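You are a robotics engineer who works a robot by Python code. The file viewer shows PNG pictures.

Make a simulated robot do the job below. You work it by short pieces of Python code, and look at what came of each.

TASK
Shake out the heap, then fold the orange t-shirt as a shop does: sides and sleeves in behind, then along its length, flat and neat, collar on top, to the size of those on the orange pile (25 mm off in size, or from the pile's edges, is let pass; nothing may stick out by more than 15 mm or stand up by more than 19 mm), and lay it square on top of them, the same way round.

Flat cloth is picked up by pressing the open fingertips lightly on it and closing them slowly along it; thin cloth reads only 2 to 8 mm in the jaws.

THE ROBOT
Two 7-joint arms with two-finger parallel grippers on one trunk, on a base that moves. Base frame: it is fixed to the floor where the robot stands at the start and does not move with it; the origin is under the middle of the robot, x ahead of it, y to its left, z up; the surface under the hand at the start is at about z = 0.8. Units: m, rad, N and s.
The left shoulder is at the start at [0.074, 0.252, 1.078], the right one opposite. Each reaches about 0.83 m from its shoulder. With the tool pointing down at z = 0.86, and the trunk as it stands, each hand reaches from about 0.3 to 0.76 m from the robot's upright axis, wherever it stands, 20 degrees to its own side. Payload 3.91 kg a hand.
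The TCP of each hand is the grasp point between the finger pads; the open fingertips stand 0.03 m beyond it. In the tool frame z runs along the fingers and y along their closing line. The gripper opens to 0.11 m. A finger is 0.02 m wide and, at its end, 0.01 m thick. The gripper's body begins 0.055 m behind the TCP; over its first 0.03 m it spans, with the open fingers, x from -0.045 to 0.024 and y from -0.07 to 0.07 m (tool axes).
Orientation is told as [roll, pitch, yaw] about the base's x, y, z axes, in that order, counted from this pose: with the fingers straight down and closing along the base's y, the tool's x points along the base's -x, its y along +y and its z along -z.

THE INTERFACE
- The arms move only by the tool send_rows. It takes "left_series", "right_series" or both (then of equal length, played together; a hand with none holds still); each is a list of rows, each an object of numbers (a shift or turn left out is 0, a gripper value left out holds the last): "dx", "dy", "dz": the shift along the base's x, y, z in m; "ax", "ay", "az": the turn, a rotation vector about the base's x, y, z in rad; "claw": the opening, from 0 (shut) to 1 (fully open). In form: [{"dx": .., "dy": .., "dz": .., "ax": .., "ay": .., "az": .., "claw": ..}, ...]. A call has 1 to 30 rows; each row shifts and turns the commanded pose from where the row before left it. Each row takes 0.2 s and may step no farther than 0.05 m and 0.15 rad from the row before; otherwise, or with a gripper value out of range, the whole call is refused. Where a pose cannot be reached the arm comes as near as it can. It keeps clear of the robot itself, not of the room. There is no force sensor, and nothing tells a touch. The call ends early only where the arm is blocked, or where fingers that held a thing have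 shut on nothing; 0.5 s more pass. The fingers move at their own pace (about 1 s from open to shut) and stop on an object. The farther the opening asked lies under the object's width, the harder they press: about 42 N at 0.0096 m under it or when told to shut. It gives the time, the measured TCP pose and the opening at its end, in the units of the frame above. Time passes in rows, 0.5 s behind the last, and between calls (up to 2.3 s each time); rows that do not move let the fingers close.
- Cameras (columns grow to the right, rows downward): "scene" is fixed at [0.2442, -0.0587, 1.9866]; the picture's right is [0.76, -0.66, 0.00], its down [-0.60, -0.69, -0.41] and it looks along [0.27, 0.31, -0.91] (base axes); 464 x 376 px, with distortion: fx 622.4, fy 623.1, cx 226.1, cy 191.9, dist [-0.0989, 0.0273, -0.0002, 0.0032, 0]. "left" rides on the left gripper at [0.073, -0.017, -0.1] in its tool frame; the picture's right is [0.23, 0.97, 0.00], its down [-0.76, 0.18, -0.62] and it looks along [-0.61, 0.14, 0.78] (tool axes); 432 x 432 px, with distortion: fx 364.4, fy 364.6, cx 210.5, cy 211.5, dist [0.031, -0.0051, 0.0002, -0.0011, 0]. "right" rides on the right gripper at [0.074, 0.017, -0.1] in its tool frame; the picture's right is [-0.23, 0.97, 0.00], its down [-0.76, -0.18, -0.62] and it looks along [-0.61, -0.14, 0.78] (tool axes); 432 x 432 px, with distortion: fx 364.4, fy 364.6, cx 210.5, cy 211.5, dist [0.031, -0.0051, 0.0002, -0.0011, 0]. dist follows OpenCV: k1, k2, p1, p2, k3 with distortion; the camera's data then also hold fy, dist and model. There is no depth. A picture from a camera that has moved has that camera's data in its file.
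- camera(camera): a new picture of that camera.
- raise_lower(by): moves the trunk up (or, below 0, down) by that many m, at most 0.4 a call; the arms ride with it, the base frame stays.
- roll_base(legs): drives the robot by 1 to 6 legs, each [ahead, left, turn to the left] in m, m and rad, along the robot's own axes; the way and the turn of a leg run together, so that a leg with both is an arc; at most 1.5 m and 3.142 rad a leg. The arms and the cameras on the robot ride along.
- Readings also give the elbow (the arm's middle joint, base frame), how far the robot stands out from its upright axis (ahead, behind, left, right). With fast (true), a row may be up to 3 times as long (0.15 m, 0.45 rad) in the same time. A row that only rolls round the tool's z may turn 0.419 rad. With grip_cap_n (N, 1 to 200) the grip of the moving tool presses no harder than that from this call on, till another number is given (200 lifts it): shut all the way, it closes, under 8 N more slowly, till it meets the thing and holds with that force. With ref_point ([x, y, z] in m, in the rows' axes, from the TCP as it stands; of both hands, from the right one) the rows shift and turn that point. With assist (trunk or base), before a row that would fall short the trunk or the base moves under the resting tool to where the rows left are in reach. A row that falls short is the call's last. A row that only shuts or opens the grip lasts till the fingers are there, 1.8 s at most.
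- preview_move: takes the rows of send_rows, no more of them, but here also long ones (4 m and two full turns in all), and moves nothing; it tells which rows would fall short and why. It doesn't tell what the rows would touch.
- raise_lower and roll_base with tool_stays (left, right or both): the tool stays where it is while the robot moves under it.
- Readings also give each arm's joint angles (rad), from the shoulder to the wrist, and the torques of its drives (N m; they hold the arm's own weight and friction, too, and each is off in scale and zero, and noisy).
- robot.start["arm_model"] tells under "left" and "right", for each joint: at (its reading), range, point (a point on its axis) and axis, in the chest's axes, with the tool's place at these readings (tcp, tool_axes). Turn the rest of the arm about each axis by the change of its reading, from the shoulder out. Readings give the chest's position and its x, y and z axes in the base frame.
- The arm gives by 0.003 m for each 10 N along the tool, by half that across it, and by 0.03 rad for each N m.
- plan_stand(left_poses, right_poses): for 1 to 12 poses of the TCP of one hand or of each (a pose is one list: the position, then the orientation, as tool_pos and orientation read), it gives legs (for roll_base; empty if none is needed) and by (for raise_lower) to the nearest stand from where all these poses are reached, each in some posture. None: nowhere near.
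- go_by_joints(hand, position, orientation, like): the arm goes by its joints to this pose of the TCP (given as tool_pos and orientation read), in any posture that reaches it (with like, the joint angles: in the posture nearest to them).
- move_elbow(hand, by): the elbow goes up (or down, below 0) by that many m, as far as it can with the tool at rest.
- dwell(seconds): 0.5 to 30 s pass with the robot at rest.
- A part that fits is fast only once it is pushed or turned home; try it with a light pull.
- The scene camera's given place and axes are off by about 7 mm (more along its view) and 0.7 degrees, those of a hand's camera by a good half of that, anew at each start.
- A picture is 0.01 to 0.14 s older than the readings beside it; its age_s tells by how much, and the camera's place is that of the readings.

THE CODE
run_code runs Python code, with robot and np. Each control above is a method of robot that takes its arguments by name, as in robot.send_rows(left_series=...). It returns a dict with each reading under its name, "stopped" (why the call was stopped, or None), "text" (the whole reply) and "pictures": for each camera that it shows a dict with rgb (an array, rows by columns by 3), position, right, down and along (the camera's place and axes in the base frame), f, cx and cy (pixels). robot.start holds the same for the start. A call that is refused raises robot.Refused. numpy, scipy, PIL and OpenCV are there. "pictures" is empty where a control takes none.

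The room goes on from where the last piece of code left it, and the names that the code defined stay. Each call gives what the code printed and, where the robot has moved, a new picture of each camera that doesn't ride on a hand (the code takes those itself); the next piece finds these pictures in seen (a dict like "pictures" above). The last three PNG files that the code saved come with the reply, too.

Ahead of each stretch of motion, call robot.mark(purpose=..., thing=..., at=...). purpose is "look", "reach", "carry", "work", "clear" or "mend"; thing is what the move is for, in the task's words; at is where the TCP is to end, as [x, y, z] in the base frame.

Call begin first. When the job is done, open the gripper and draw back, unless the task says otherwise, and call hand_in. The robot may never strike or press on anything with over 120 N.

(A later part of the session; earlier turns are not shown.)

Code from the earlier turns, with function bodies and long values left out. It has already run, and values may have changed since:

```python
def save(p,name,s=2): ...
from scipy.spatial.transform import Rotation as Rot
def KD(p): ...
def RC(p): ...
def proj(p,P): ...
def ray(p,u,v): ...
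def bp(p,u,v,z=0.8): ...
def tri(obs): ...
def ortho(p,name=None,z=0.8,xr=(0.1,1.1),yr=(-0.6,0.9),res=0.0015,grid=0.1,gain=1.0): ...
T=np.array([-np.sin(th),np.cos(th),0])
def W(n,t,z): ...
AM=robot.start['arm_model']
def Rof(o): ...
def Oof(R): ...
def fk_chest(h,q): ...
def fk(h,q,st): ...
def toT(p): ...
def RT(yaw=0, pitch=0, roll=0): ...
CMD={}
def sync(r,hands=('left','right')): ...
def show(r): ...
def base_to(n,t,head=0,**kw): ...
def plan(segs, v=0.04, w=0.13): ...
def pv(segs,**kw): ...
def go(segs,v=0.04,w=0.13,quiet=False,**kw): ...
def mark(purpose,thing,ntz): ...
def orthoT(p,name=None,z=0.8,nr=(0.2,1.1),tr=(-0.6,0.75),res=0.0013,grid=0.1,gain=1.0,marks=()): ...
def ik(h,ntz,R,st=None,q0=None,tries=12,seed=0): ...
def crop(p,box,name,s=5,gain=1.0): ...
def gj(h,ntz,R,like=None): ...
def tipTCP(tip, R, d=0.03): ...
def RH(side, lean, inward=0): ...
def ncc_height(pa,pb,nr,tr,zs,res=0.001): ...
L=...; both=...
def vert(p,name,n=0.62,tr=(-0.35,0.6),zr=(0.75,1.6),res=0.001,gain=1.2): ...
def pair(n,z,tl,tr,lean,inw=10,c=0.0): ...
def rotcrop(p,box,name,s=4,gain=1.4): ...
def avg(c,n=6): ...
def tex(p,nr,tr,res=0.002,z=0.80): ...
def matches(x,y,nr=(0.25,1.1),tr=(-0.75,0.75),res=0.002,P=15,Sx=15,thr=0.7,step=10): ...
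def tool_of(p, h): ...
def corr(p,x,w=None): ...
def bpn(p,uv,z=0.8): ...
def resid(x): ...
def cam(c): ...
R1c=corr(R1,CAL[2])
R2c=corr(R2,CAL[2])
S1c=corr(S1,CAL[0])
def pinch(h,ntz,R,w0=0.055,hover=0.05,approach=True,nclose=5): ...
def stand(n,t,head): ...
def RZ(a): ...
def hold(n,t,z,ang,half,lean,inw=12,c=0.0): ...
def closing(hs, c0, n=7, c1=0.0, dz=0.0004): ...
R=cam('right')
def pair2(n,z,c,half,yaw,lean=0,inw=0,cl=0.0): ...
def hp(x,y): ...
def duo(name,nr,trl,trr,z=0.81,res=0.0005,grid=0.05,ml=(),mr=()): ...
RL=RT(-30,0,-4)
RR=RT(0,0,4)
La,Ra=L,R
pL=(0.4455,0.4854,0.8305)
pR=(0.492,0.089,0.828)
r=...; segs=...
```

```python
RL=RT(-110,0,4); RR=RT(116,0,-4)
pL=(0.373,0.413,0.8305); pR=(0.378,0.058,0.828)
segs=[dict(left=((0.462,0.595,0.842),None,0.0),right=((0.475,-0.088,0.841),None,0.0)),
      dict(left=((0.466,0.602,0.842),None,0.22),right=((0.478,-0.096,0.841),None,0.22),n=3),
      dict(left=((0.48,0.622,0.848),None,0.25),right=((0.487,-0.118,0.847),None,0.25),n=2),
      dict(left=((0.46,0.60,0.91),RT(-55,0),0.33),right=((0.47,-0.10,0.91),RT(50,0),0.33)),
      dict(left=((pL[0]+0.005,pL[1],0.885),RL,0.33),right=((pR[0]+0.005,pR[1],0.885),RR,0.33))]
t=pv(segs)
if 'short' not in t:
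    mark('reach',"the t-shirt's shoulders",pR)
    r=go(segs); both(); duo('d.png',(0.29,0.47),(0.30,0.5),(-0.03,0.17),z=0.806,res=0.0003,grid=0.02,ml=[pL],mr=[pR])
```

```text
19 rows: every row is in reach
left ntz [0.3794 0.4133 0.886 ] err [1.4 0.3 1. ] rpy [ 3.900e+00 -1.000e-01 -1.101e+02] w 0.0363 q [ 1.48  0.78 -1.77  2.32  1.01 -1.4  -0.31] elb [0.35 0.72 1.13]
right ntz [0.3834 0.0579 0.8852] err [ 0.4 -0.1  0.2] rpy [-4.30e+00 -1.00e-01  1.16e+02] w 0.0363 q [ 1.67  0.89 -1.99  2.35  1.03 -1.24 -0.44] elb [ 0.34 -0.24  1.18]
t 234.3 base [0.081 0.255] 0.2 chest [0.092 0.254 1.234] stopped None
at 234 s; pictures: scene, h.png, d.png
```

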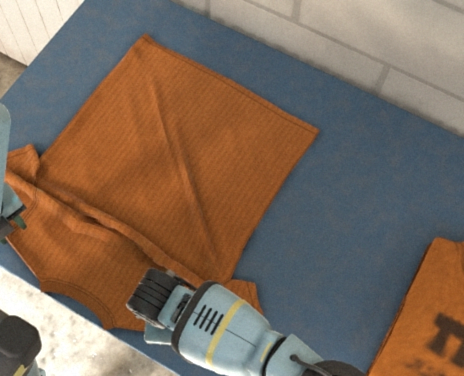

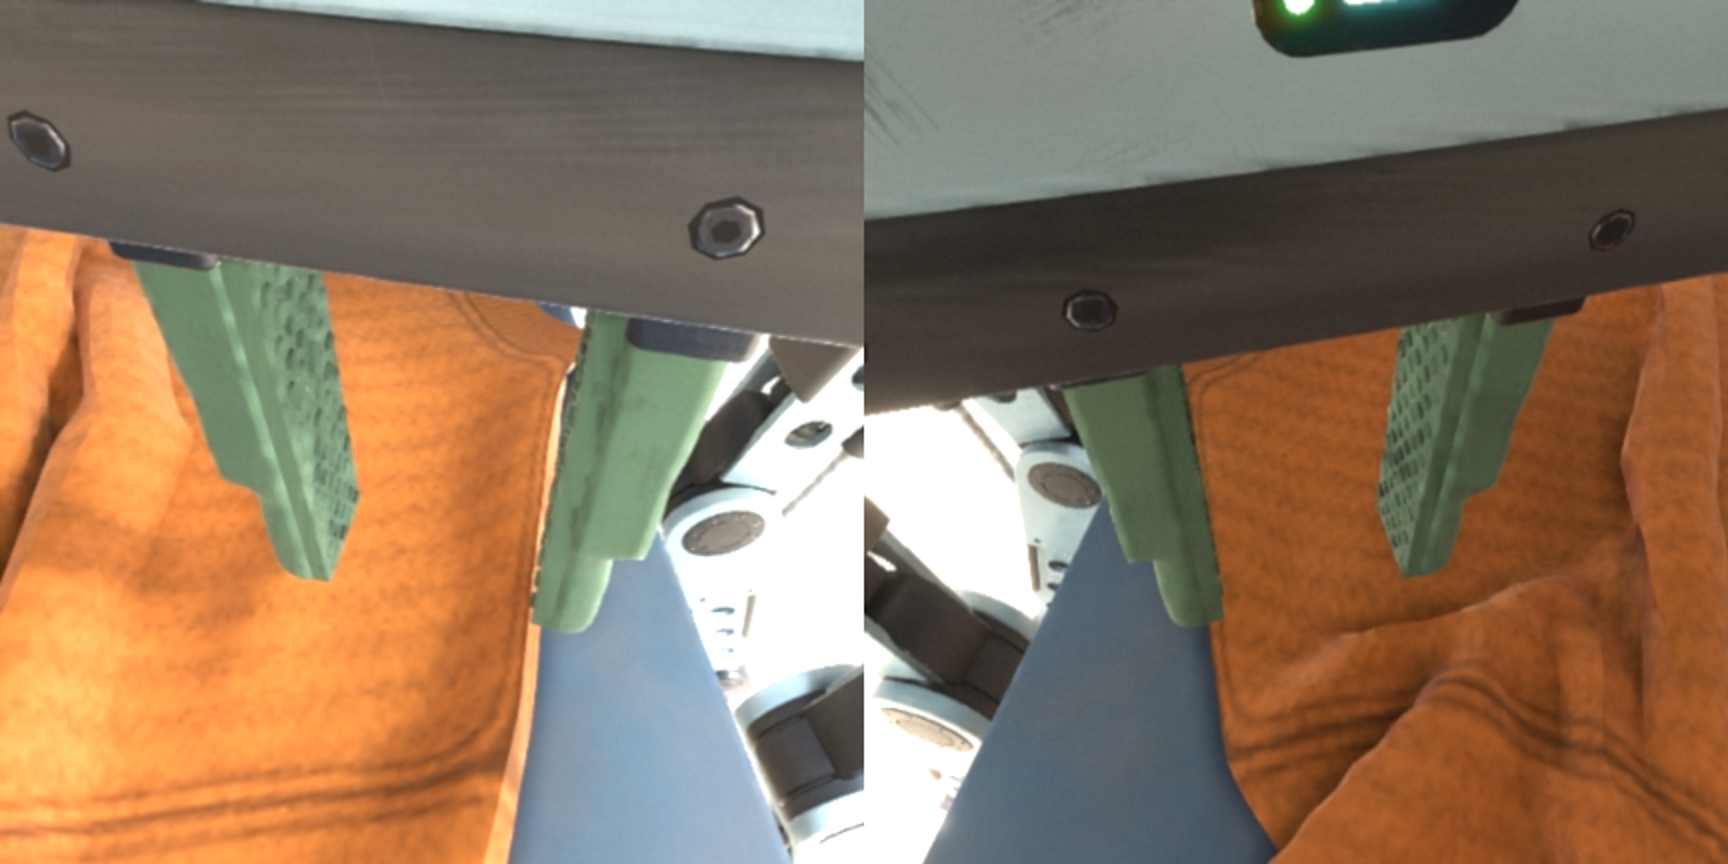

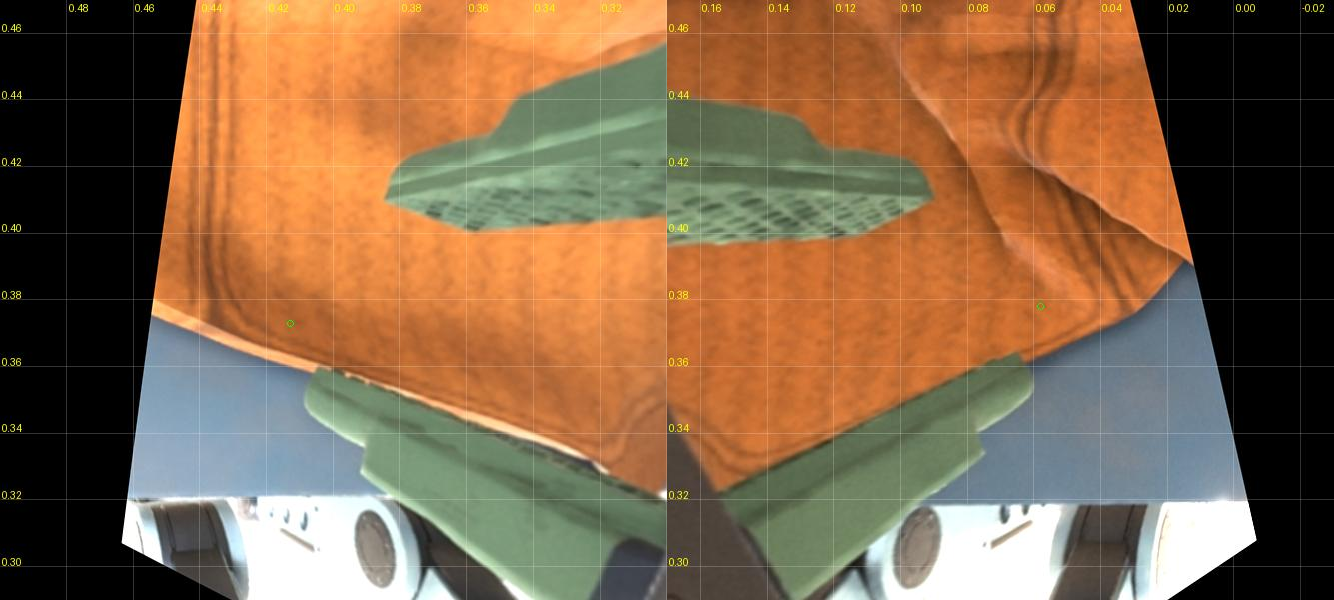

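```python
pL=(0.366,0.412,0.8315); pR=(0.368,0.061,0.8285)
r=go([dict(left=((pL[0],pL[1],0.85),RL,0.31),right=((pR[0],pR[1],0.85),RR,0.31)),dict(left=(pL,RL,0.31),right=(pR,RR,0.31),n=2)],quiet=True)
r=go([dict(left=(None,None,0.15),right=(None,None,0.15)),dict(left=(None,None,0.0),right=(None,None,0.0))])
segs=[dict(left=((0.355,0.414,0.848),RT(-110,0,0),0.0),right=((0.357,0.061,0.847),RT(112,0,0),0.0),n=1),dict(left=((0.303,0.417,0.843),None,0.0),right=((0.300,0.060,0.842),None,0.0),v=0.015)]
t=pv(segs)
if min(r['left_width'],r['right_width'])>0.001 and 'short' not in t:
    mark('work',"the t-shirt's shoulders",(0.30,0.06,0.842))
    r=go(segs); both(); S=avg('scene',3); orthoT(S,'o.png',z=0.805,tr=(-0.2,0.7),res=0.001,gain=1.3)
```

```text
left ntz [0.3672 0.4121 0.8329] err [1.2 0.1 1.4] rpy [ 4.1e+00 -1.0e-01 -1.1e+02] w 0.0024 q [ 1.36  0.76 -1.83  2.25  0.86 -1.34 -0.3 ] elb [0.34 0.71 1.1 ]
right ntz [0.3677 0.0608 0.8298] err [-0.3 -0.2  1.3] rpy [ -4.   -0.2 116.2] w 0.0024 q [ 1.53  0.84 -2.04  2.27  0.87 -1.18 -0.4 ] elb [ 0.34 -0.23  1.14]
t 236.8 base [0.081 0.255] 0.2 chest [0.092 0.254 1.234] stopped None
5 rows: every row is in reach
left ntz [0.3047 0.4171 0.8441] err [1.7 0.1 1.1] rpy [-2.000e-01 -1.000e-01 -1.101e+02] w 0.0024 q [ 1.34  0.77 -1.88  2.4   0.85 -1.43 -0.18] elb [0.33 0.72 1.1 ]
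right ntz [0.3006 0.06   0.8419] err [ 0.6  0.  -0.1] rpy [ -0.3   0.  112.3] w 0.0024 q [ 1.49  0.85 -2.08  2.44  0.81 -1.3  -0.19] elb [ 0.33 -0.23  1.13]
t 238.3 base [0.081 0.255] 0.2 chest [0.093 0.254 1.233] stopped None
at 239 s; pictures: scene, h.png, o.png
```

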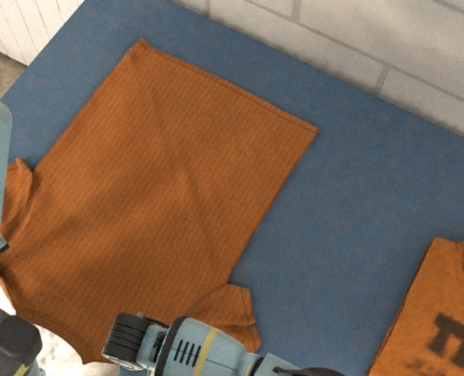

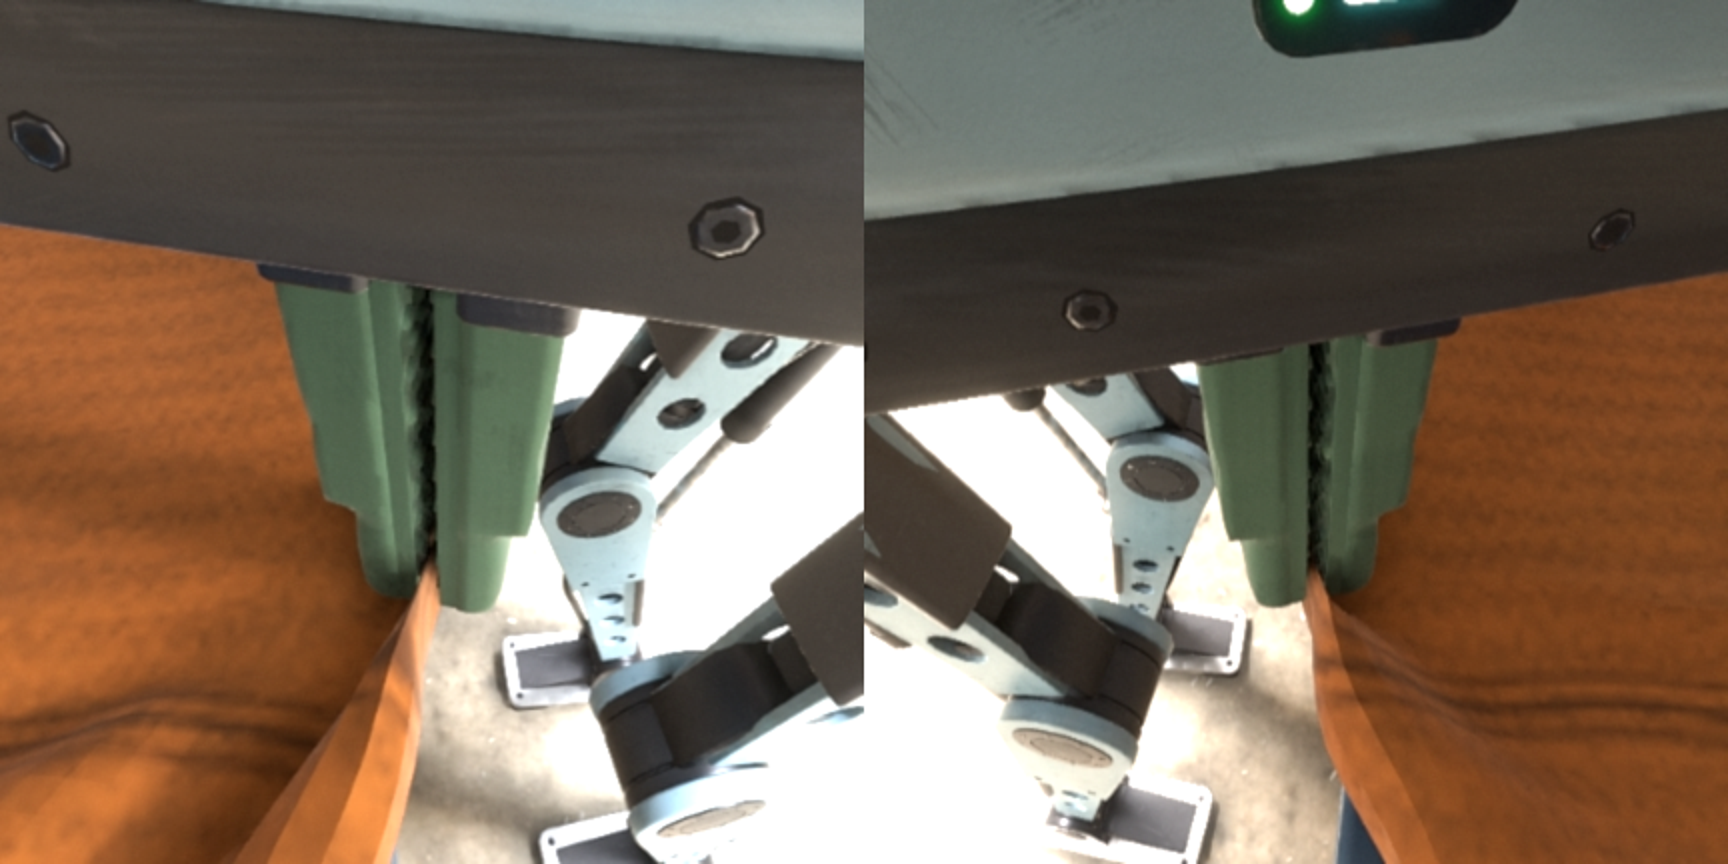

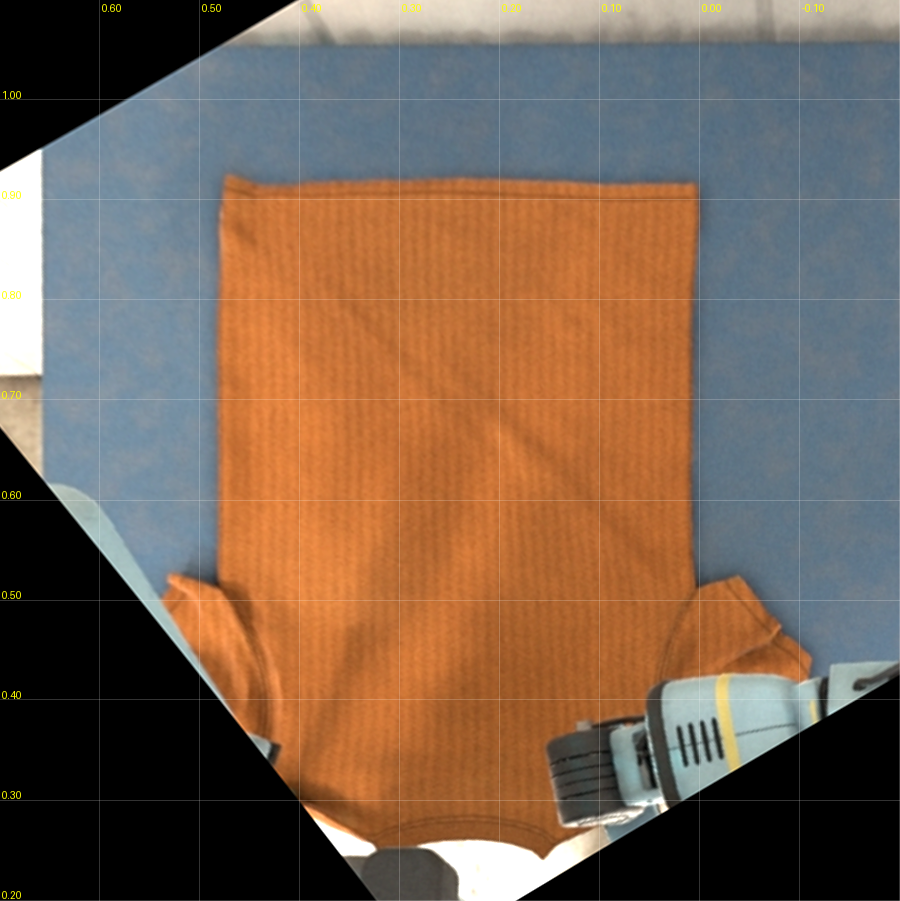

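```python
c=0.242
Ln=Rot.from_rotvec(np.radians(14)*T).as_matrix()
segs=[dict(left=(None,None,0.28),right=(None,None,0.28)),
      dict(left=((0.308,0.417,0.885),Ln@RT(-108,0),0.33),right=((0.305,0.060,0.885),Ln@RT(110,0),0.33),n=2),
      dict(left=((0.41,0.53,0.93),RT(-75,0),0.6),right=((0.41,-0.05,0.93),RT(75,0),0.6)),
      dict(left=((0.43,0.61,0.96),RT(-45,0),0.8),right=((0.42,-0.13,0.96),RT(45,0),0.8))]
t=pv(segs)
if 'short' not in t:
    mark('reach',"the t-shirt's sleeves",(0.42,-0.13,0.96))
    r=go(segs); both(); duo('d.png',(0.28,0.58),(0.38,0.68),(-0.19,0.11),z=0.806,res=0.0004,grid=0.02); S=avg('scene',3); orthoT(S,'o.png',z=0.805,tr=(-0.2,0.7),res=0.001,gain=1.3)
```

```text
14 rows: every row is in reach
left ntz [0.4313 0.6105 0.9606] err [1.3 0.5 0.6] rpy [ -0.1   0.1 -45. ] w 0.0884 q [ 1.61  1.34 -1.58  2.2   1.4  -1.42  0.08] elb [0.21 0.82 1.2 ]
right ntz [ 0.4206 -0.1302  0.9598] err [ 0.6 -0.2 -0.2] rpy [ 0.  0. 45.] w 0.0884 q [ 1.8   1.43 -1.79  2.21  1.41 -1.36  0.01] elb [ 0.19 -0.32  1.22]
t 242.4 base [0.081 0.255] 0.2 chest [0.093 0.254 1.232] stopped None
at 242 s; pictures: scene, h.png, d.png, o.png
```

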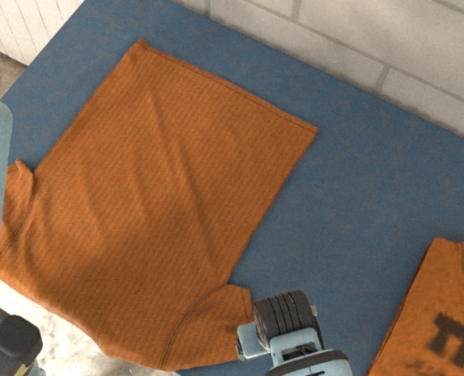

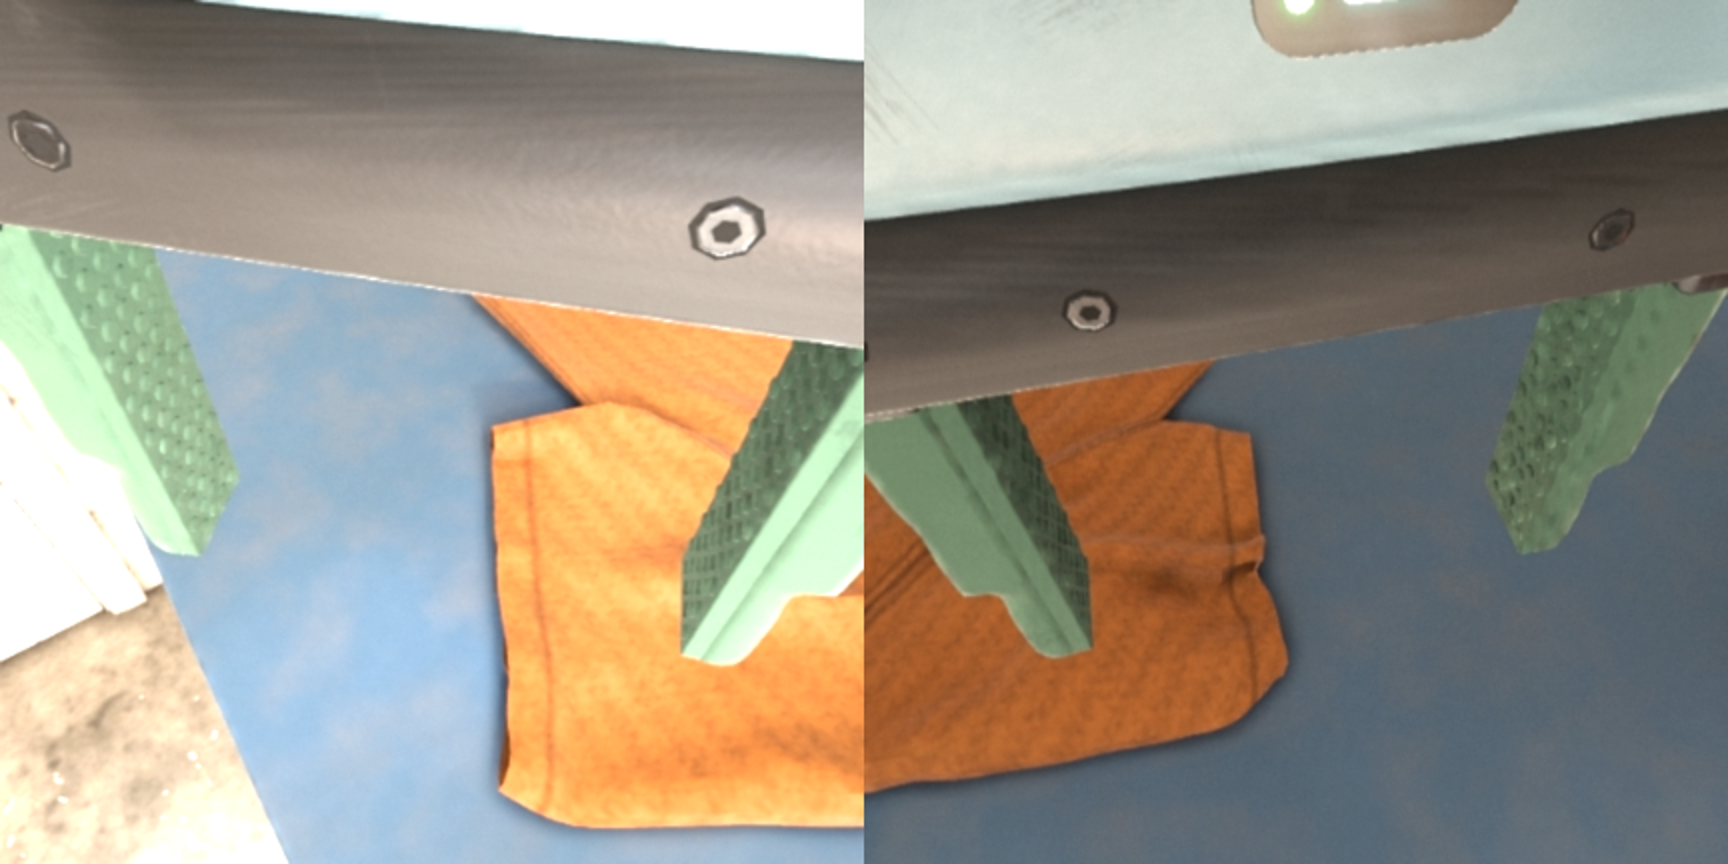

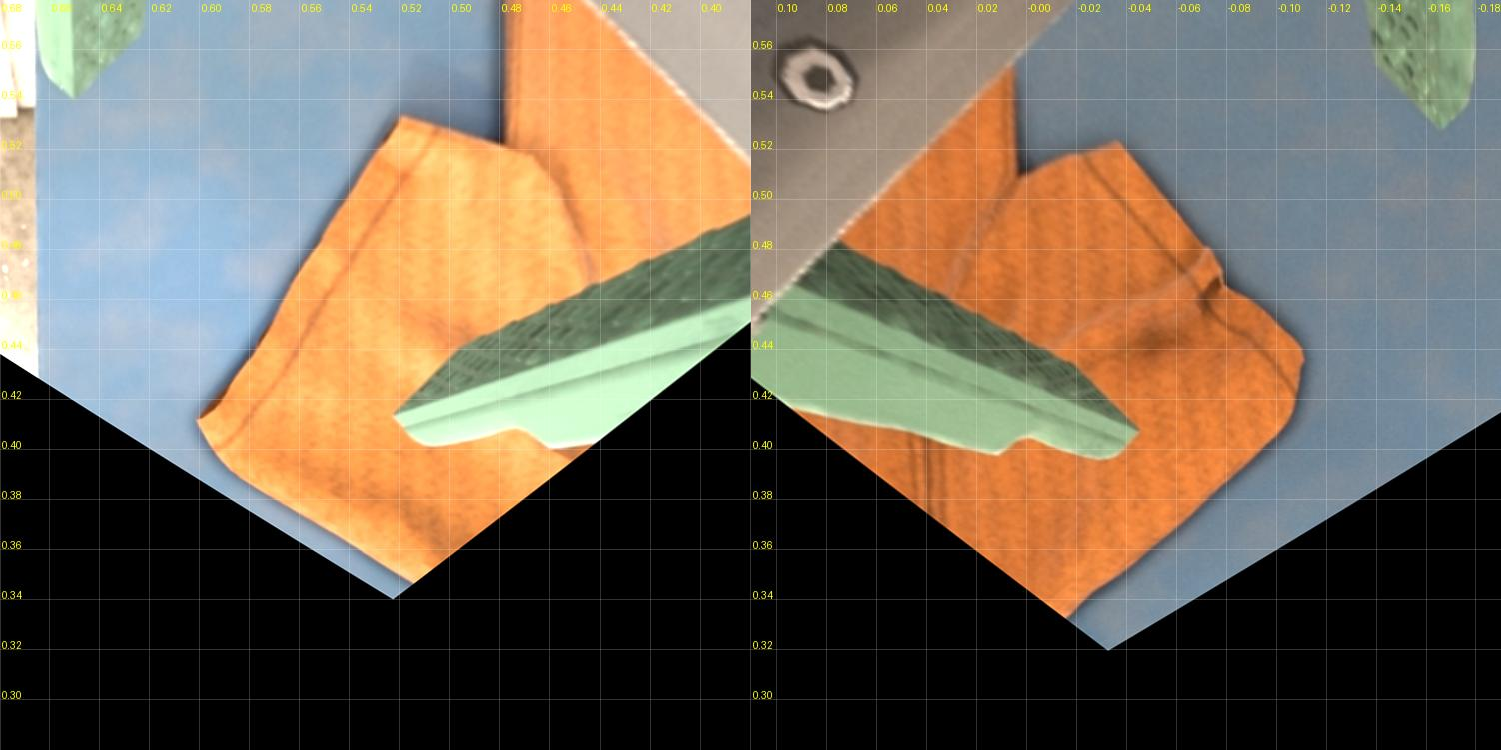

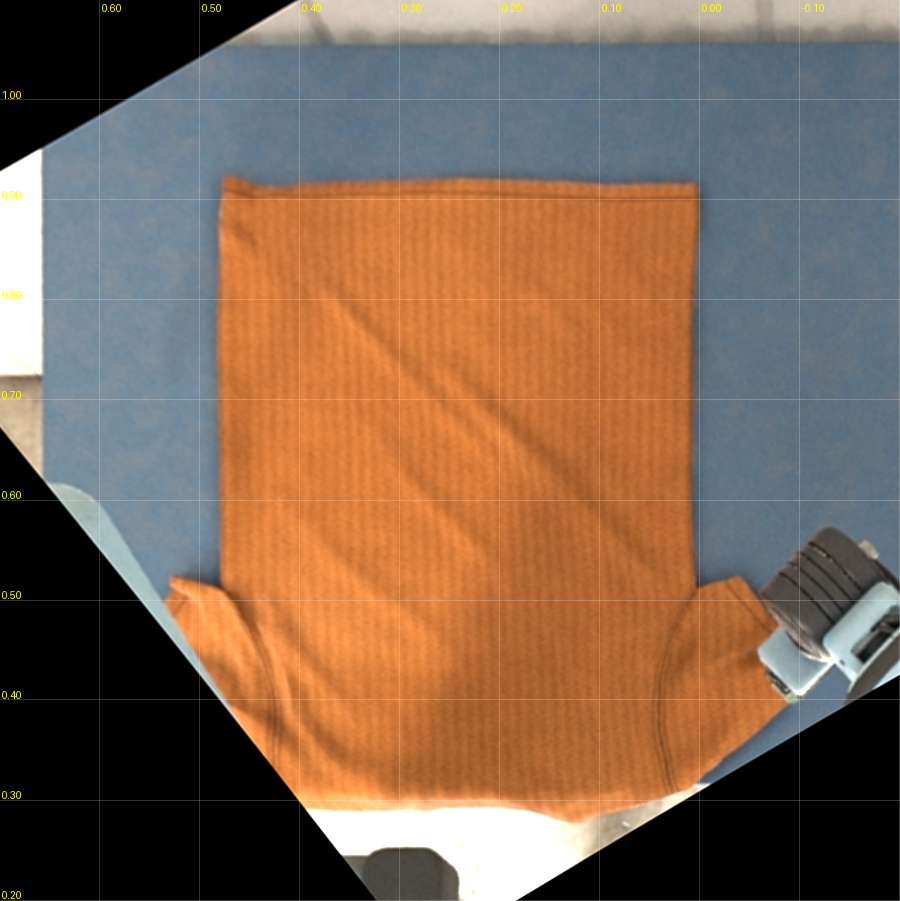

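```python
orthoT(R1c,'o2.png',z=0.847,nr=(0.42,0.84),tr=(-0.64,-0.24),res=0.0005,gain=1.3,grid=0.02)
orthoT(S1c,'o.png',z=0.847,nr=(0.42,0.84),tr=(-0.64,-0.24),res=0.0005,gain=1.3,grid=0.02)
for nm,obs in [('print TL',[(R1c,470/2,347/2),(S1c,435,322)])]:
    pass
crop(R2c,(90,190,270,270),'r.png',s=7,gain=2.2)
```

```text
at 242 s; pictures: o2.png, o.png, r.png
```

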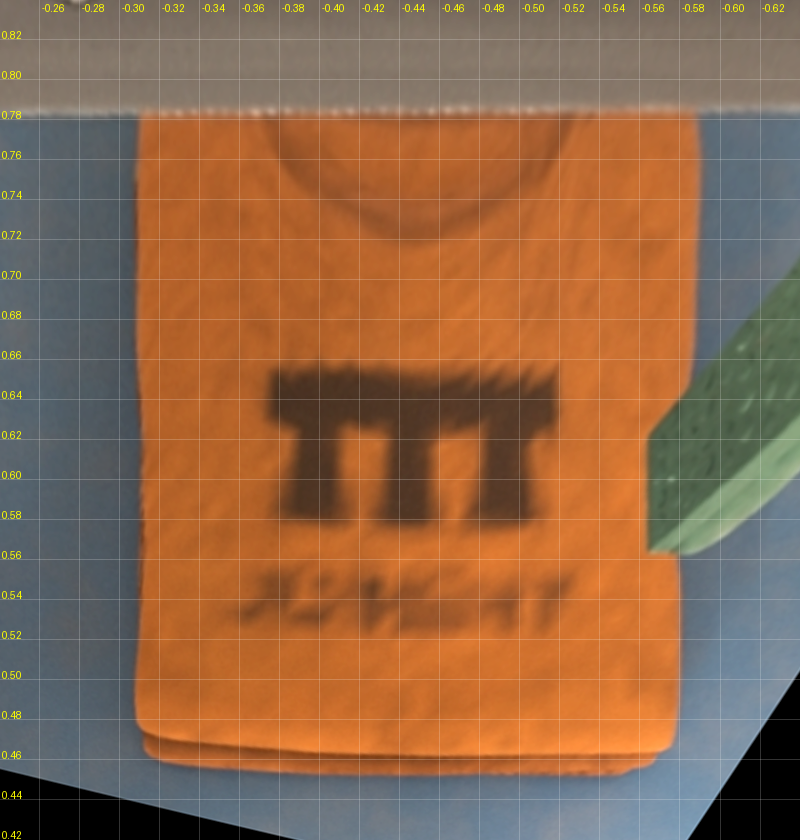

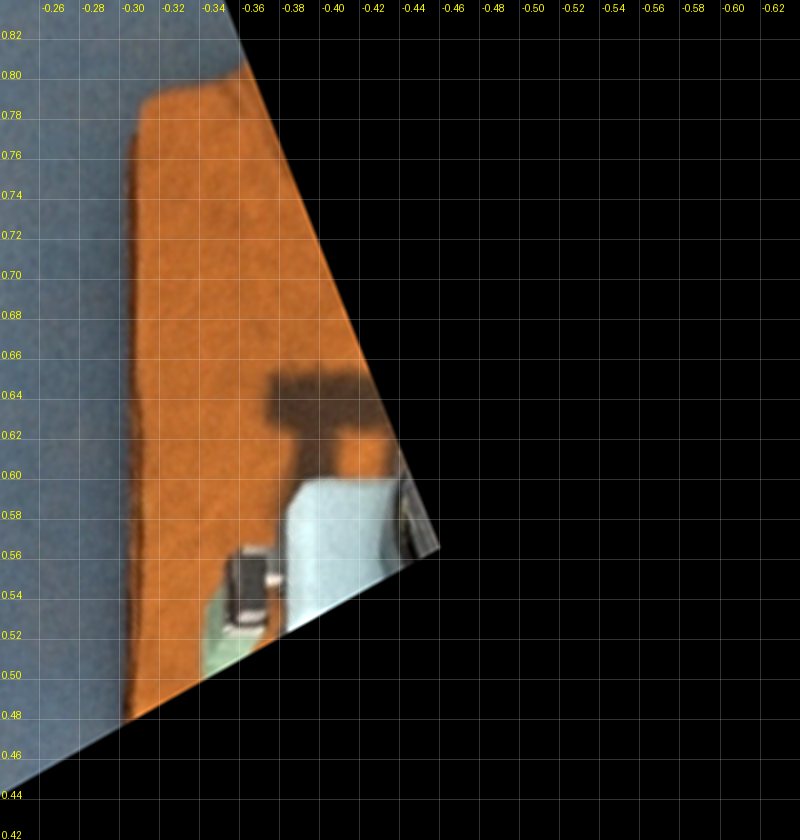

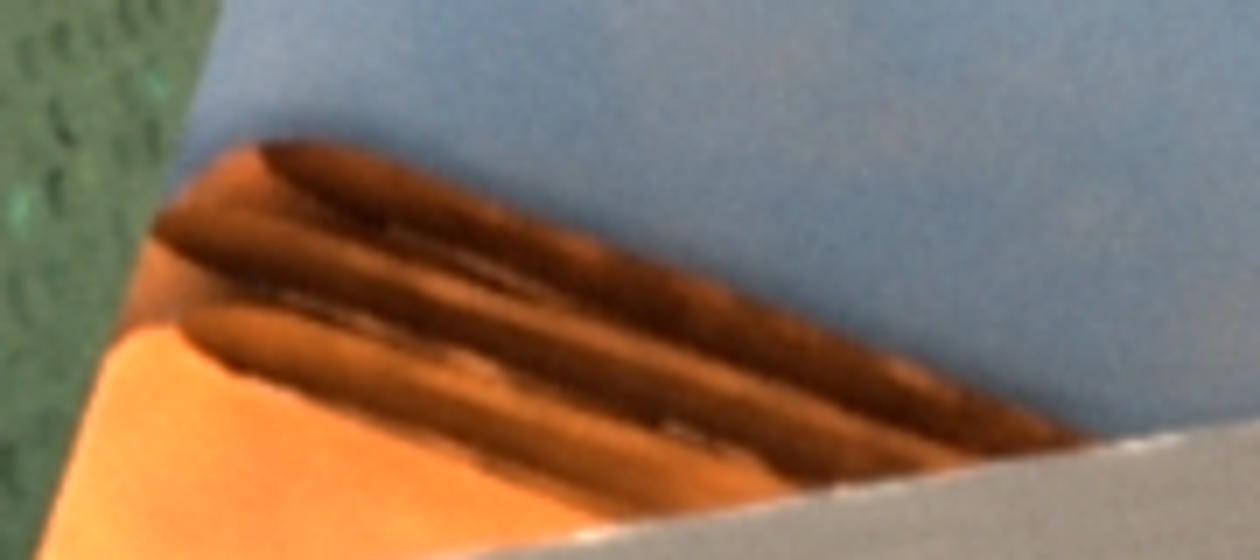

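```python
RL=RT(-34,0,-4); RR=RT(41,0,4)
pL=(0.4216,0.585,0.831); pR=(0.44,-0.0985,0.828)
mark('reach',"the t-shirt's sleeves",pR)
r=go([dict(left=((pL[0],pL[1],0.85),RL,0.33),right=((pR[0],pR[1],0.85),RR,0.33)),dict(left=(pL,RL,0.33),right=(pR,RR,0.33),n=2)],quiet=True)
r=go([dict(left=(None,None,0.16),right=(None,None,0.16)),dict(left=(None,None,0.0),right=(None,None,0.0))]); both('h0.png')
if min(r['left_width'],r['right_width'])>0.001:
    mark('work',"the t-shirt's sleeves",(0.463,-0.108,0.846))
    segs=[dict(left=((0.43,0.59,0.848),RT(-34,0,0),0.0),right=((0.445,-0.102,0.846),RT(38,0,0),0.0),n=1),
          dict(left=((0.462,0.594,0.848),None,0.0),right=((0.466,-0.108,0.846),None,0.0),n=3)]
    r=go(segs); S=avg('scene',3); orthoT(S,'o.png',z=0.805,tr=(-0.2,0.7),res=0.001,gain=1.3)
```

```text
left ntz [0.4226 0.5849 0.8335] err [ 1.  -0.1  2.5] rpy [ -4.2  -0.3 -34.1] w 0.0033 q [ 1.38  1.19 -1.71  2.03  1.22 -1.13  0.31] elb [0.24 0.8  1.16]
right ntz [ 0.4405 -0.0986  0.8292] err [ 0.5 -0.1  1.2] rpy [ 3.8  0.1 40.9] w 0.0033 q [ 1.58  1.17 -1.95  1.94  1.3  -1.05  0.14] elb [ 0.26 -0.29  1.18]
t 254.0 base [0.081 0.255] 0.2 chest [0.092 0.253 1.233] stopped None
left ntz [0.463  0.5948 0.8479] err [ 1.   0.8 -0.1] rpy [  0.1   0.1 -34.1] w 0.0033 q [ 1.42  1.13 -1.67  1.95  1.22 -1.21  0.29] elb [0.26 0.8  1.16]
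right ntz [ 0.4663 -0.1085  0.8462] err [ 0.3 -0.5  0.2] rpy [ 0.   0.1 37.9] w 0.0033 q [ 1.61  1.16 -1.91  1.92  1.28 -1.1   0.19] elb [ 0.27 -0.29  1.18]
t 256.0 base [0.081 0.255] 0.2 chest [0.093 0.253 1.233] stopped None
at 256 s; pictures: scene, h0.png, o.png
```

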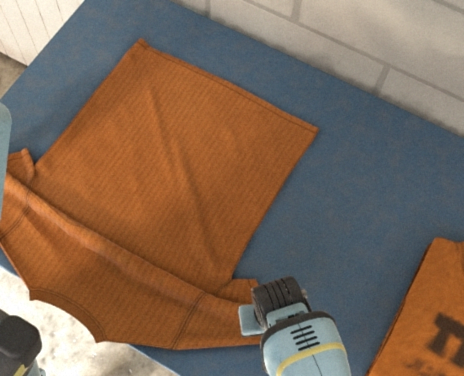

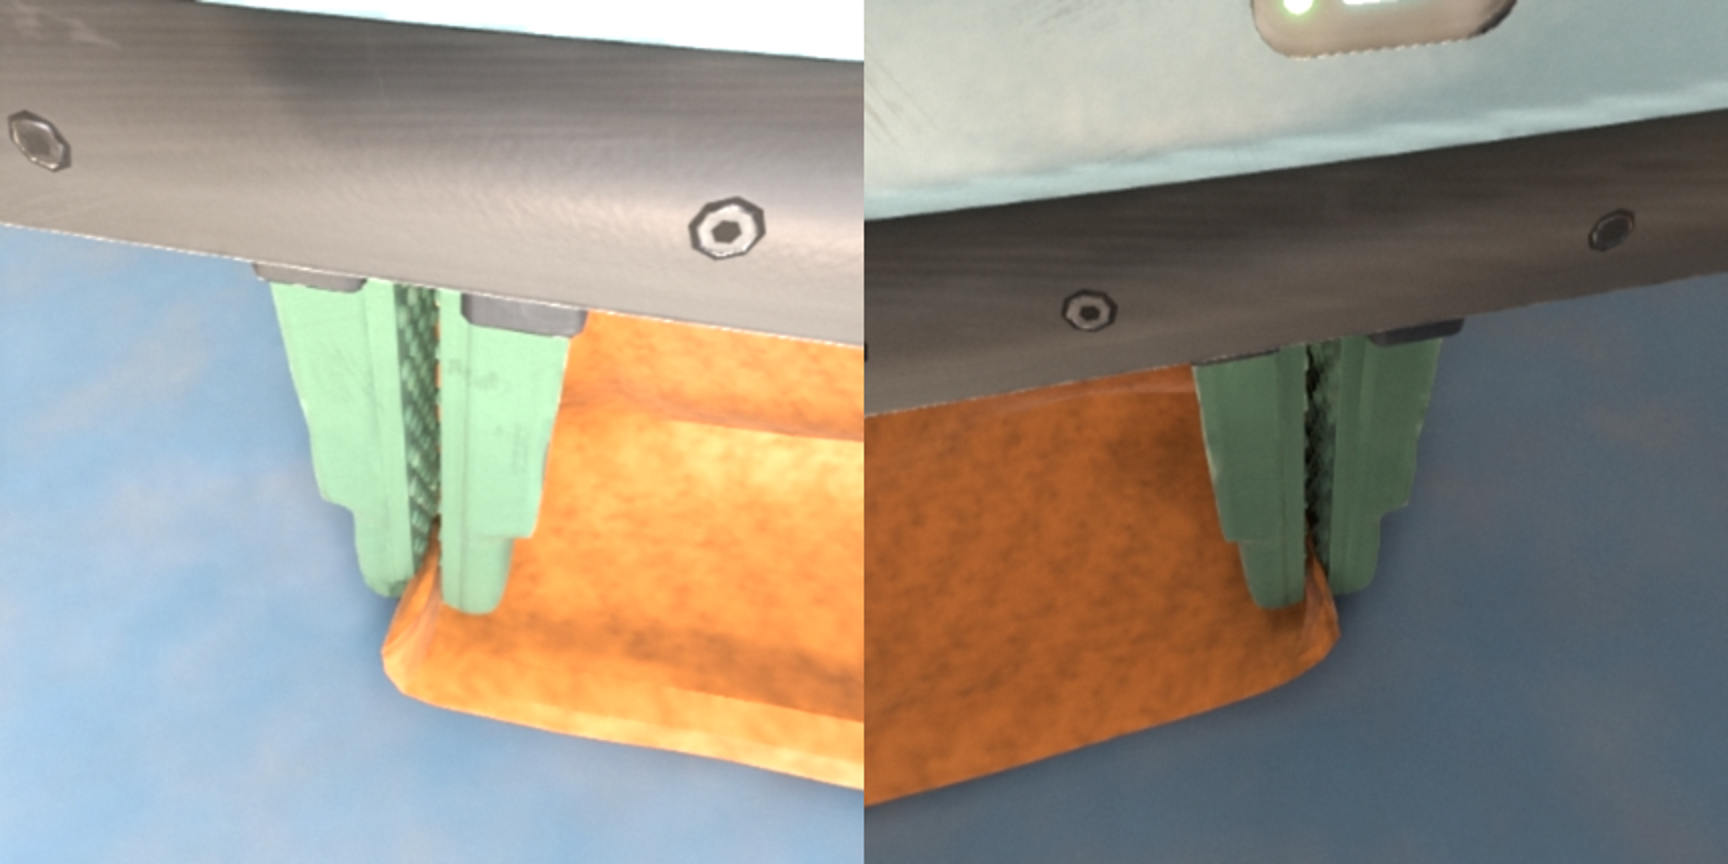

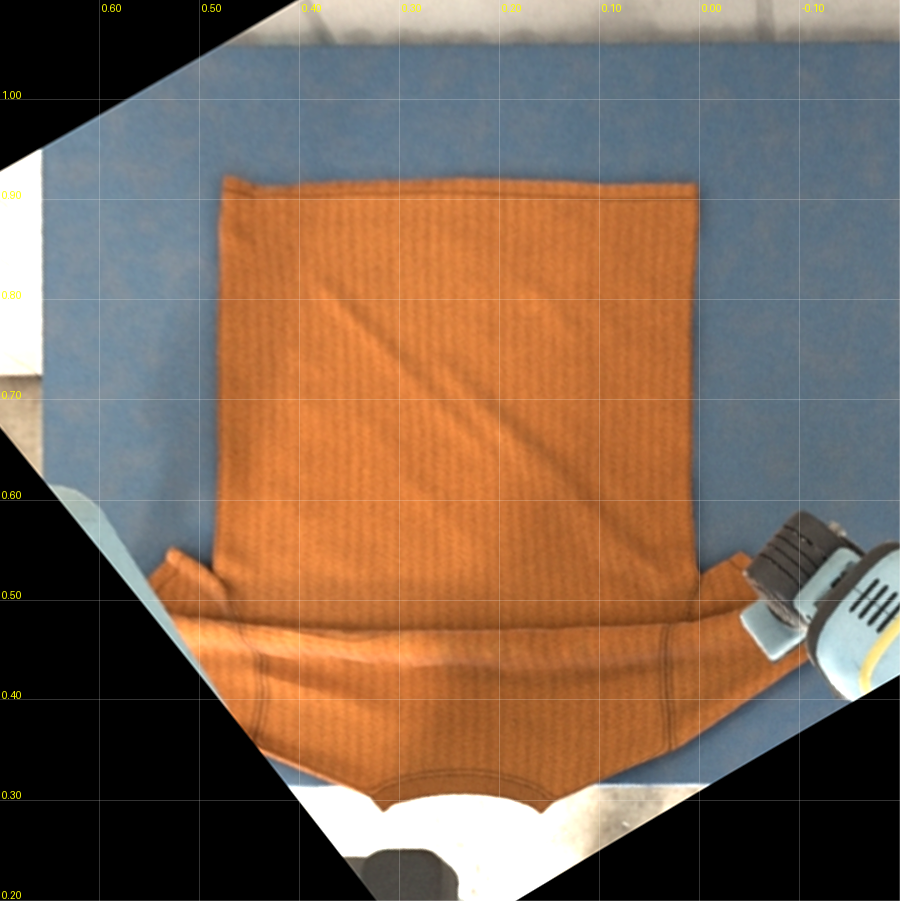

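```python
S=avg('scene',3); orthoT(S,'o.png',z=0.805,nr=(0.2,1.06),tr=(-0.3,0.75),res=0.001,gain=1.3)
both('h.png')
print(CMD)
save(S,'s.png') if False else None
```

```text
{'left': [array([0.23097803, 0.71619072, 0.848     ]), array([[-0.97029573,  0.2419219 ,  0.        ],
       [ 0.2419219 ,  0.97029573,  0.        ],
       [ 0.        ,  0.        , -1.        ]])], 'right': [array([0.47483494, 0.05789458, 0.846     ]), array([[-0.52991926, -0.8480481 ,  0.        ],
       [-0.8480481 ,  0.52991926,  0.        ],
       [ 0.        ,  0.        , -1.        ]])]}
at 256 s; pictures: o.png, h.png
```

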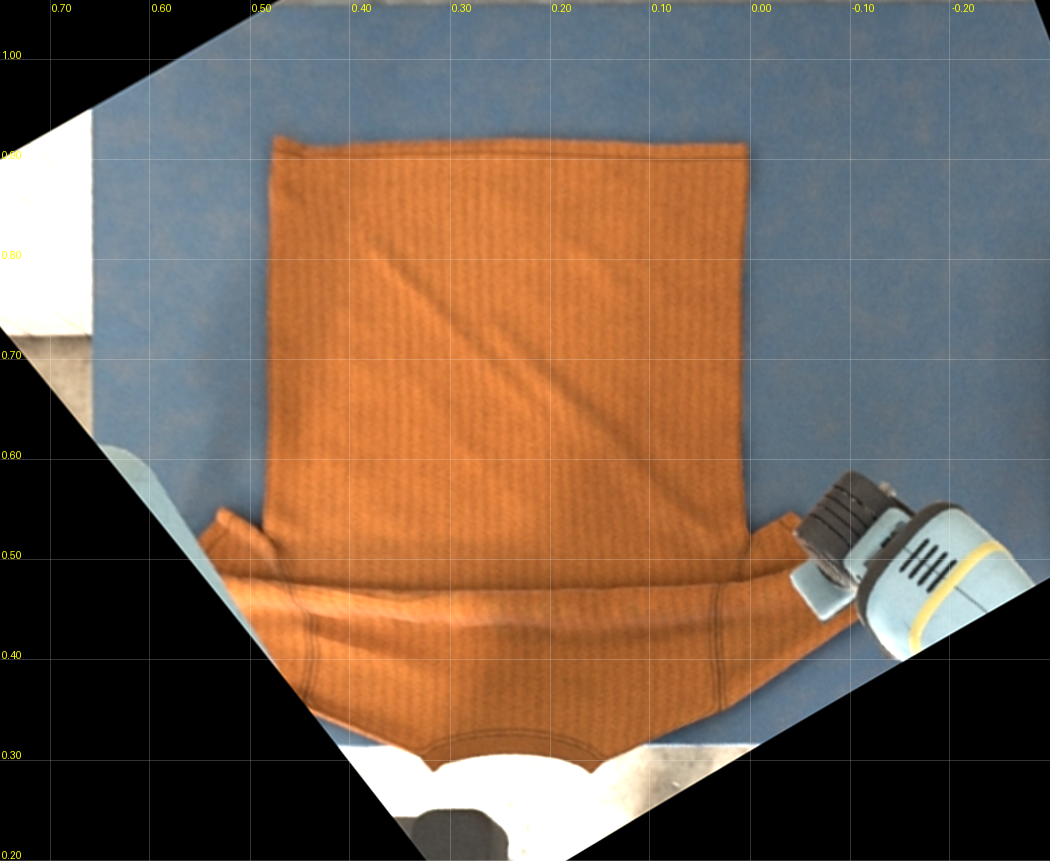

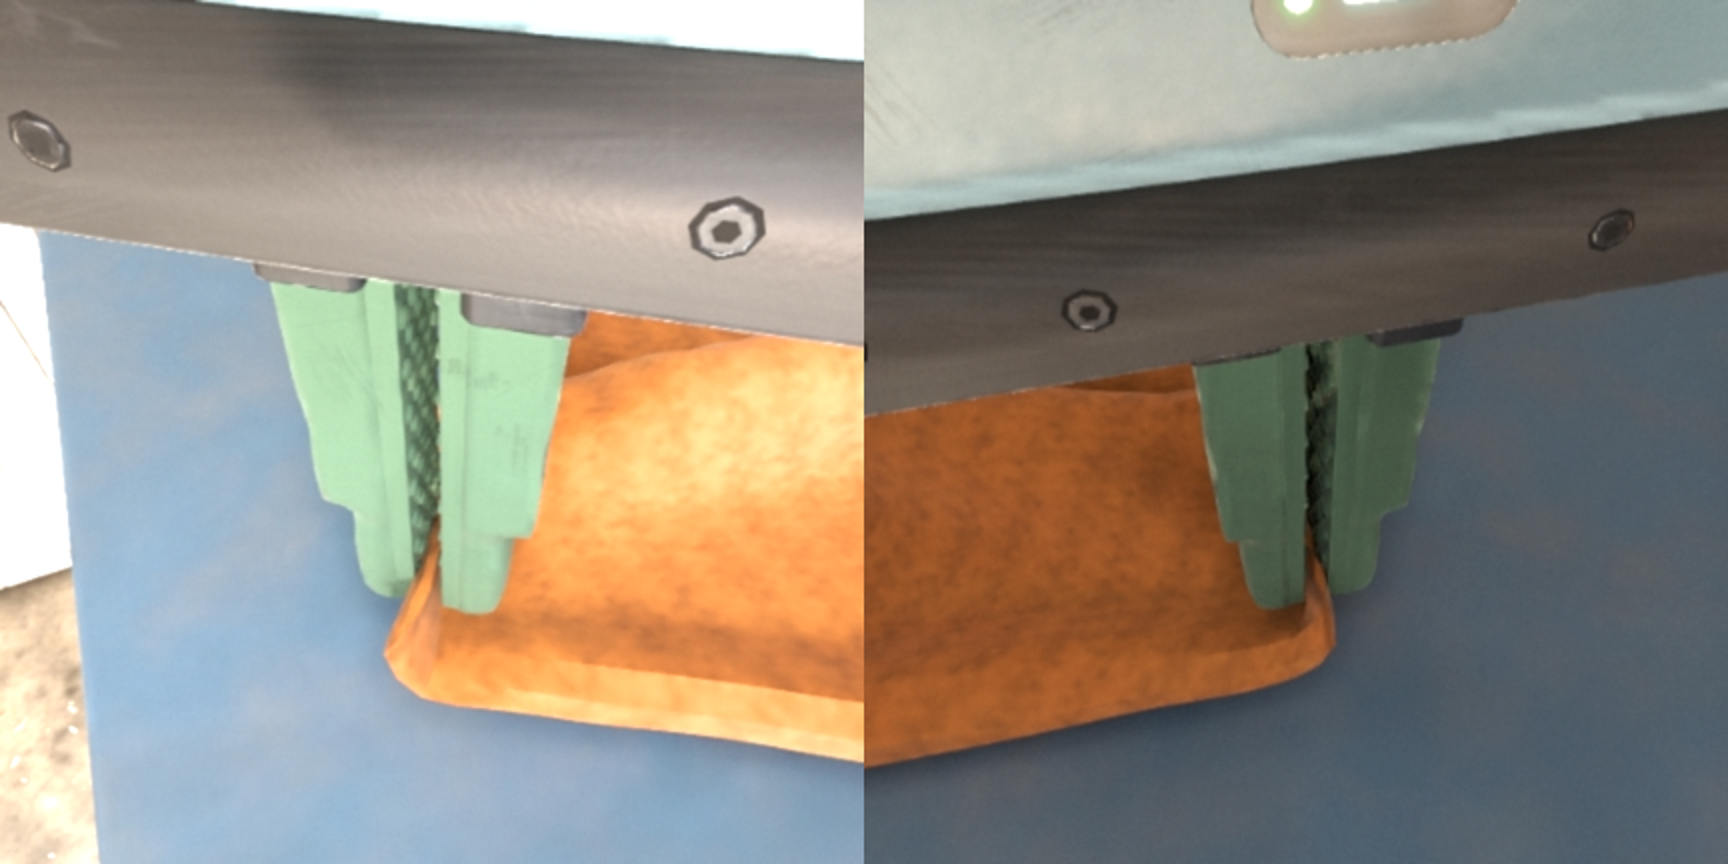

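```python
def ikq(h,tip,R,st,tries=4):
    o=ik(h,tipTCP(tip,R),R,st,tries=tries); return (o[0][0],o[0][1].tolist()) if o else None
def RL(lean,roll,yaw=0):  # fingers lean forward by lean; closing along t; roll about n
    return Rot.from_rotvec(-np.radians(lean)*T).as_matrix()@RT(yaw,0,roll)
print(toT(RT(0,0,20)[:,2]))
for nb in (0.27,0.29):
  st=stand(nb,0.24,0)
  for lean in (20,30,40):
    print('nb',nb,'lean',lean)
    for name,tip,roll in (('pinch',(0.90,0.47,0.803),-4),('pull',(0.965,0.47,0.81),-4),('top',(0.965,0.385,0.885),0),('end',(0.965,0.305,0.812),0),('end+20',(0.965,0.305,0.812),20),('end-20',(0.965,0.305,0.812),-20)):
        print('  ',name,ikq('left',tip,RL(lean,roll),st))
print(np.round(AM['left']['range'],2))
```

```text
[ 6.98064562e-18  3.42020143e-01 -9.39692621e-01]
nb 0.27 lean 20
   pinch (np.float64(0.92), [1.25, 0.52, -1.22, 1.16, 0.95, -1.09, 0.62])
   pull (np.float64(0.6), [1.36, 0.27, -1.14, 0.64, 1.03, -1.02, 0.32])
   top (np.float64(0.59), [1.51, 0.19, -1.33, 0.79, 1.03, -1.18, 0.62])
   end None
   end+20 None
   end-20 (np.float64(0.22), [1.42, -0.06, -1.09, 0.26, 1.29, -0.88, 0.09])
nb 0.27 lean 30
   pinch (np.float64(0.97), [1.12, 0.57, -1.11, 1.31, 0.71, -1.0, 0.73])
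   pull (np.float64(0.79), [1.24, 0.39, -1.09, 0.92, 0.82, -0.92, 0.5])
   top (np.float64(0.71), [1.66, 0.31, -1.77, 1.04, -2.03, 0.92, -2.18])
   end (np.float64(0.4), [1.51, -0.0, -1.78, 0.64, -2.04, 0.82, -2.22])
   end+20 None
   end-20 (np.float64(0.55), [1.3, 0.15, -1.18, 0.73, 1.08, -0.75, 0.4])
nb 0.27 lean 40
   pinch (np.float64(1.06), [1.25, 0.66, -1.46, 1.41, 0.53, -0.78, 1.11])
   pull (np.float64(0.84), [1.12, 0.44, -1.02, 1.08, 0.58, -0.8, 0.63])
   top (np.float64(0.75), [1.31, 0.35, -1.21, 1.2, 0.52, -1.06, 0.92])
   end (np.float64(0.48), [1.27, 0.08, -1.28, 0.85, 0.41, -0.91, 1.0])
   end+20 None
   end-20 (np.float64(0.64), [1.47, 0.24, -1.79, 0.91, -2.07, 0.4, -2.23])
nb 0.29 lean 20
   pinch (np.float64(0.91), [1.23, 0.57, -1.24, 1.28, 0.93, -1.1, 0.69])
   pull (np.float64(0.77), [1.32, 0.37, -1.18, 0.85, 1.0, -1.05, 0.44])
   top (np.float64(0.68), [1.51, 0.27, -1.37, 0.96, 1.02, -1.21, 0.72])
   end (np.float64(0.35), [1.51, -0.05, -1.7, 0.51, -1.88, 0.96, -2.44])
   end+20 None
   end-20 (np.float64(0.52), [1.34, 0.11, -1.19, 0.66, 1.21, -0.91, 0.36])
nb 0.29 lean 30
   pinch (np.float64(0.99), [1.09, 0.62, -1.12, 1.42, 0.68, -1.02, 0.78])
   pull (np.float64(0.86), [1.2, 0.45, -1.1, 1.07, 0.78, -0.95, 0.58])
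   top (np.float64(0.76), [1.41, 0.36, -1.31, 1.18, 0.78, -1.15, 0.87])
   end (np.float64(0.48), [1.33, 0.08, -1.32, 0.84, 0.65, -1.02, 0.89])
   end+20 None
   end-20 (np.float64(0.62), [1.25, 0.22, -1.18, 0.91, 0.98, -0.79, 0.53])
nb 0.29 lean 40
   pinch (np.float64(1.01), [0.93, 0.62, -0.99, 1.5, 0.42, -0.93, 0.84])
   pull (np.float64(0.96), [1.26, 0.55, -1.36, 1.2, 0.64, -0.75, 0.9])
   top (np.float64(0.8), [1.29, 0.4, -1.22, 1.32, 0.5, -1.11, 0.97])
   end (np.float64(0.54), [1.23, 0.14, -1.27, 1.0, 0.36, -0.98, 1.05])
   end+20 (np.float64(0.25), [1.3, -0.15, -1.38, 0.6, 0.24, -1.17, 1.18])
   end-20 (np.float64(0.67), [1.16, 0.27, -1.15, 1.05, 0.72, -0.67, 0.67])
[[-1.15  2.97]
 [-0.4   2.57]
 [-2.57  2.57]
 [ 0.03  2.51]
 [-2.86  2.86]
 [-2.01  2.01]
 [-3.    3.  ]]
at 256 s; pictures: none, as the robot has not moved
```

```python
mark('clear','cuffs of the orange t-shirt',(0.48,0.62,0.85))
dl=np.array([0.56,0.83,0]); dr=np.array([0.62,-0.79,0])
pl=np.array([0.462,0.594,0.840]); pr=np.array([0.466,-0.108,0.838])
Rl=RL(25,-4); Rr=RL(25,4)
segs=[dict(left=(pl,None,0.0),right=(pr,None,0.0),n=1),
      dict(left=(None,None,0.25),right=(None,None,0.25),n=2),
      dict(left=(pl+0.03*dl,None,0.25),right=(pr+0.03*dr,None,0.25),n=3),
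      dict(left=(pl+0.04*dl+[0.02,-0.01,0.05],None,0.3),right=(pr+0.04*dr+[0.02,0.01,0.05],None,0.3),n=2)]
s2=[dict(left=(tipTCP((0.70,0.488,0.875),Rl),Rl,0.33),right=(tipTCP((0.70,0.022,0.875),Rr),Rr,0.33))]
t=pv(segs+s2)
if 'short' not in t:
    r=go(segs,quiet=True)
    mark('reach','hem corners of the orange t-shirt',(0.89,0.47,0.90))
    r=go(s2)
    S=avg('scene',2); orthoT(S,'o.png',z=0.805,nr=(0.2,1.06),tr=(-0.3,0.75),res=0.001,gain=1.3); both('h.png')
```

```text
14 rows: every row is in reach
left ntz [0.6882 0.4902 0.9023] err [0.8 0.1 0.2] rpy [ -4.1 -24.9  -0. ] w 0.0363 q [ 1.49  0.68 -1.5   1.44  1.04 -1.04  0.86] elb [0.37 0.69 1.14]
right ntz [0.6876 0.0196 0.9022] err [ 0.2 -0.3  0.1] rpy [  3.8 -25.1  -0. ] w 0.0363 q [ 1.64  0.68 -1.74  1.46  1.12 -0.94  0.95] elb [ 0.38 -0.18  1.17]
t 259.9 base [0.081 0.255] 0.2 chest [0.092 0.253 1.233] stopped None
at 260 s; pictures: scene, o.png, h.png
```

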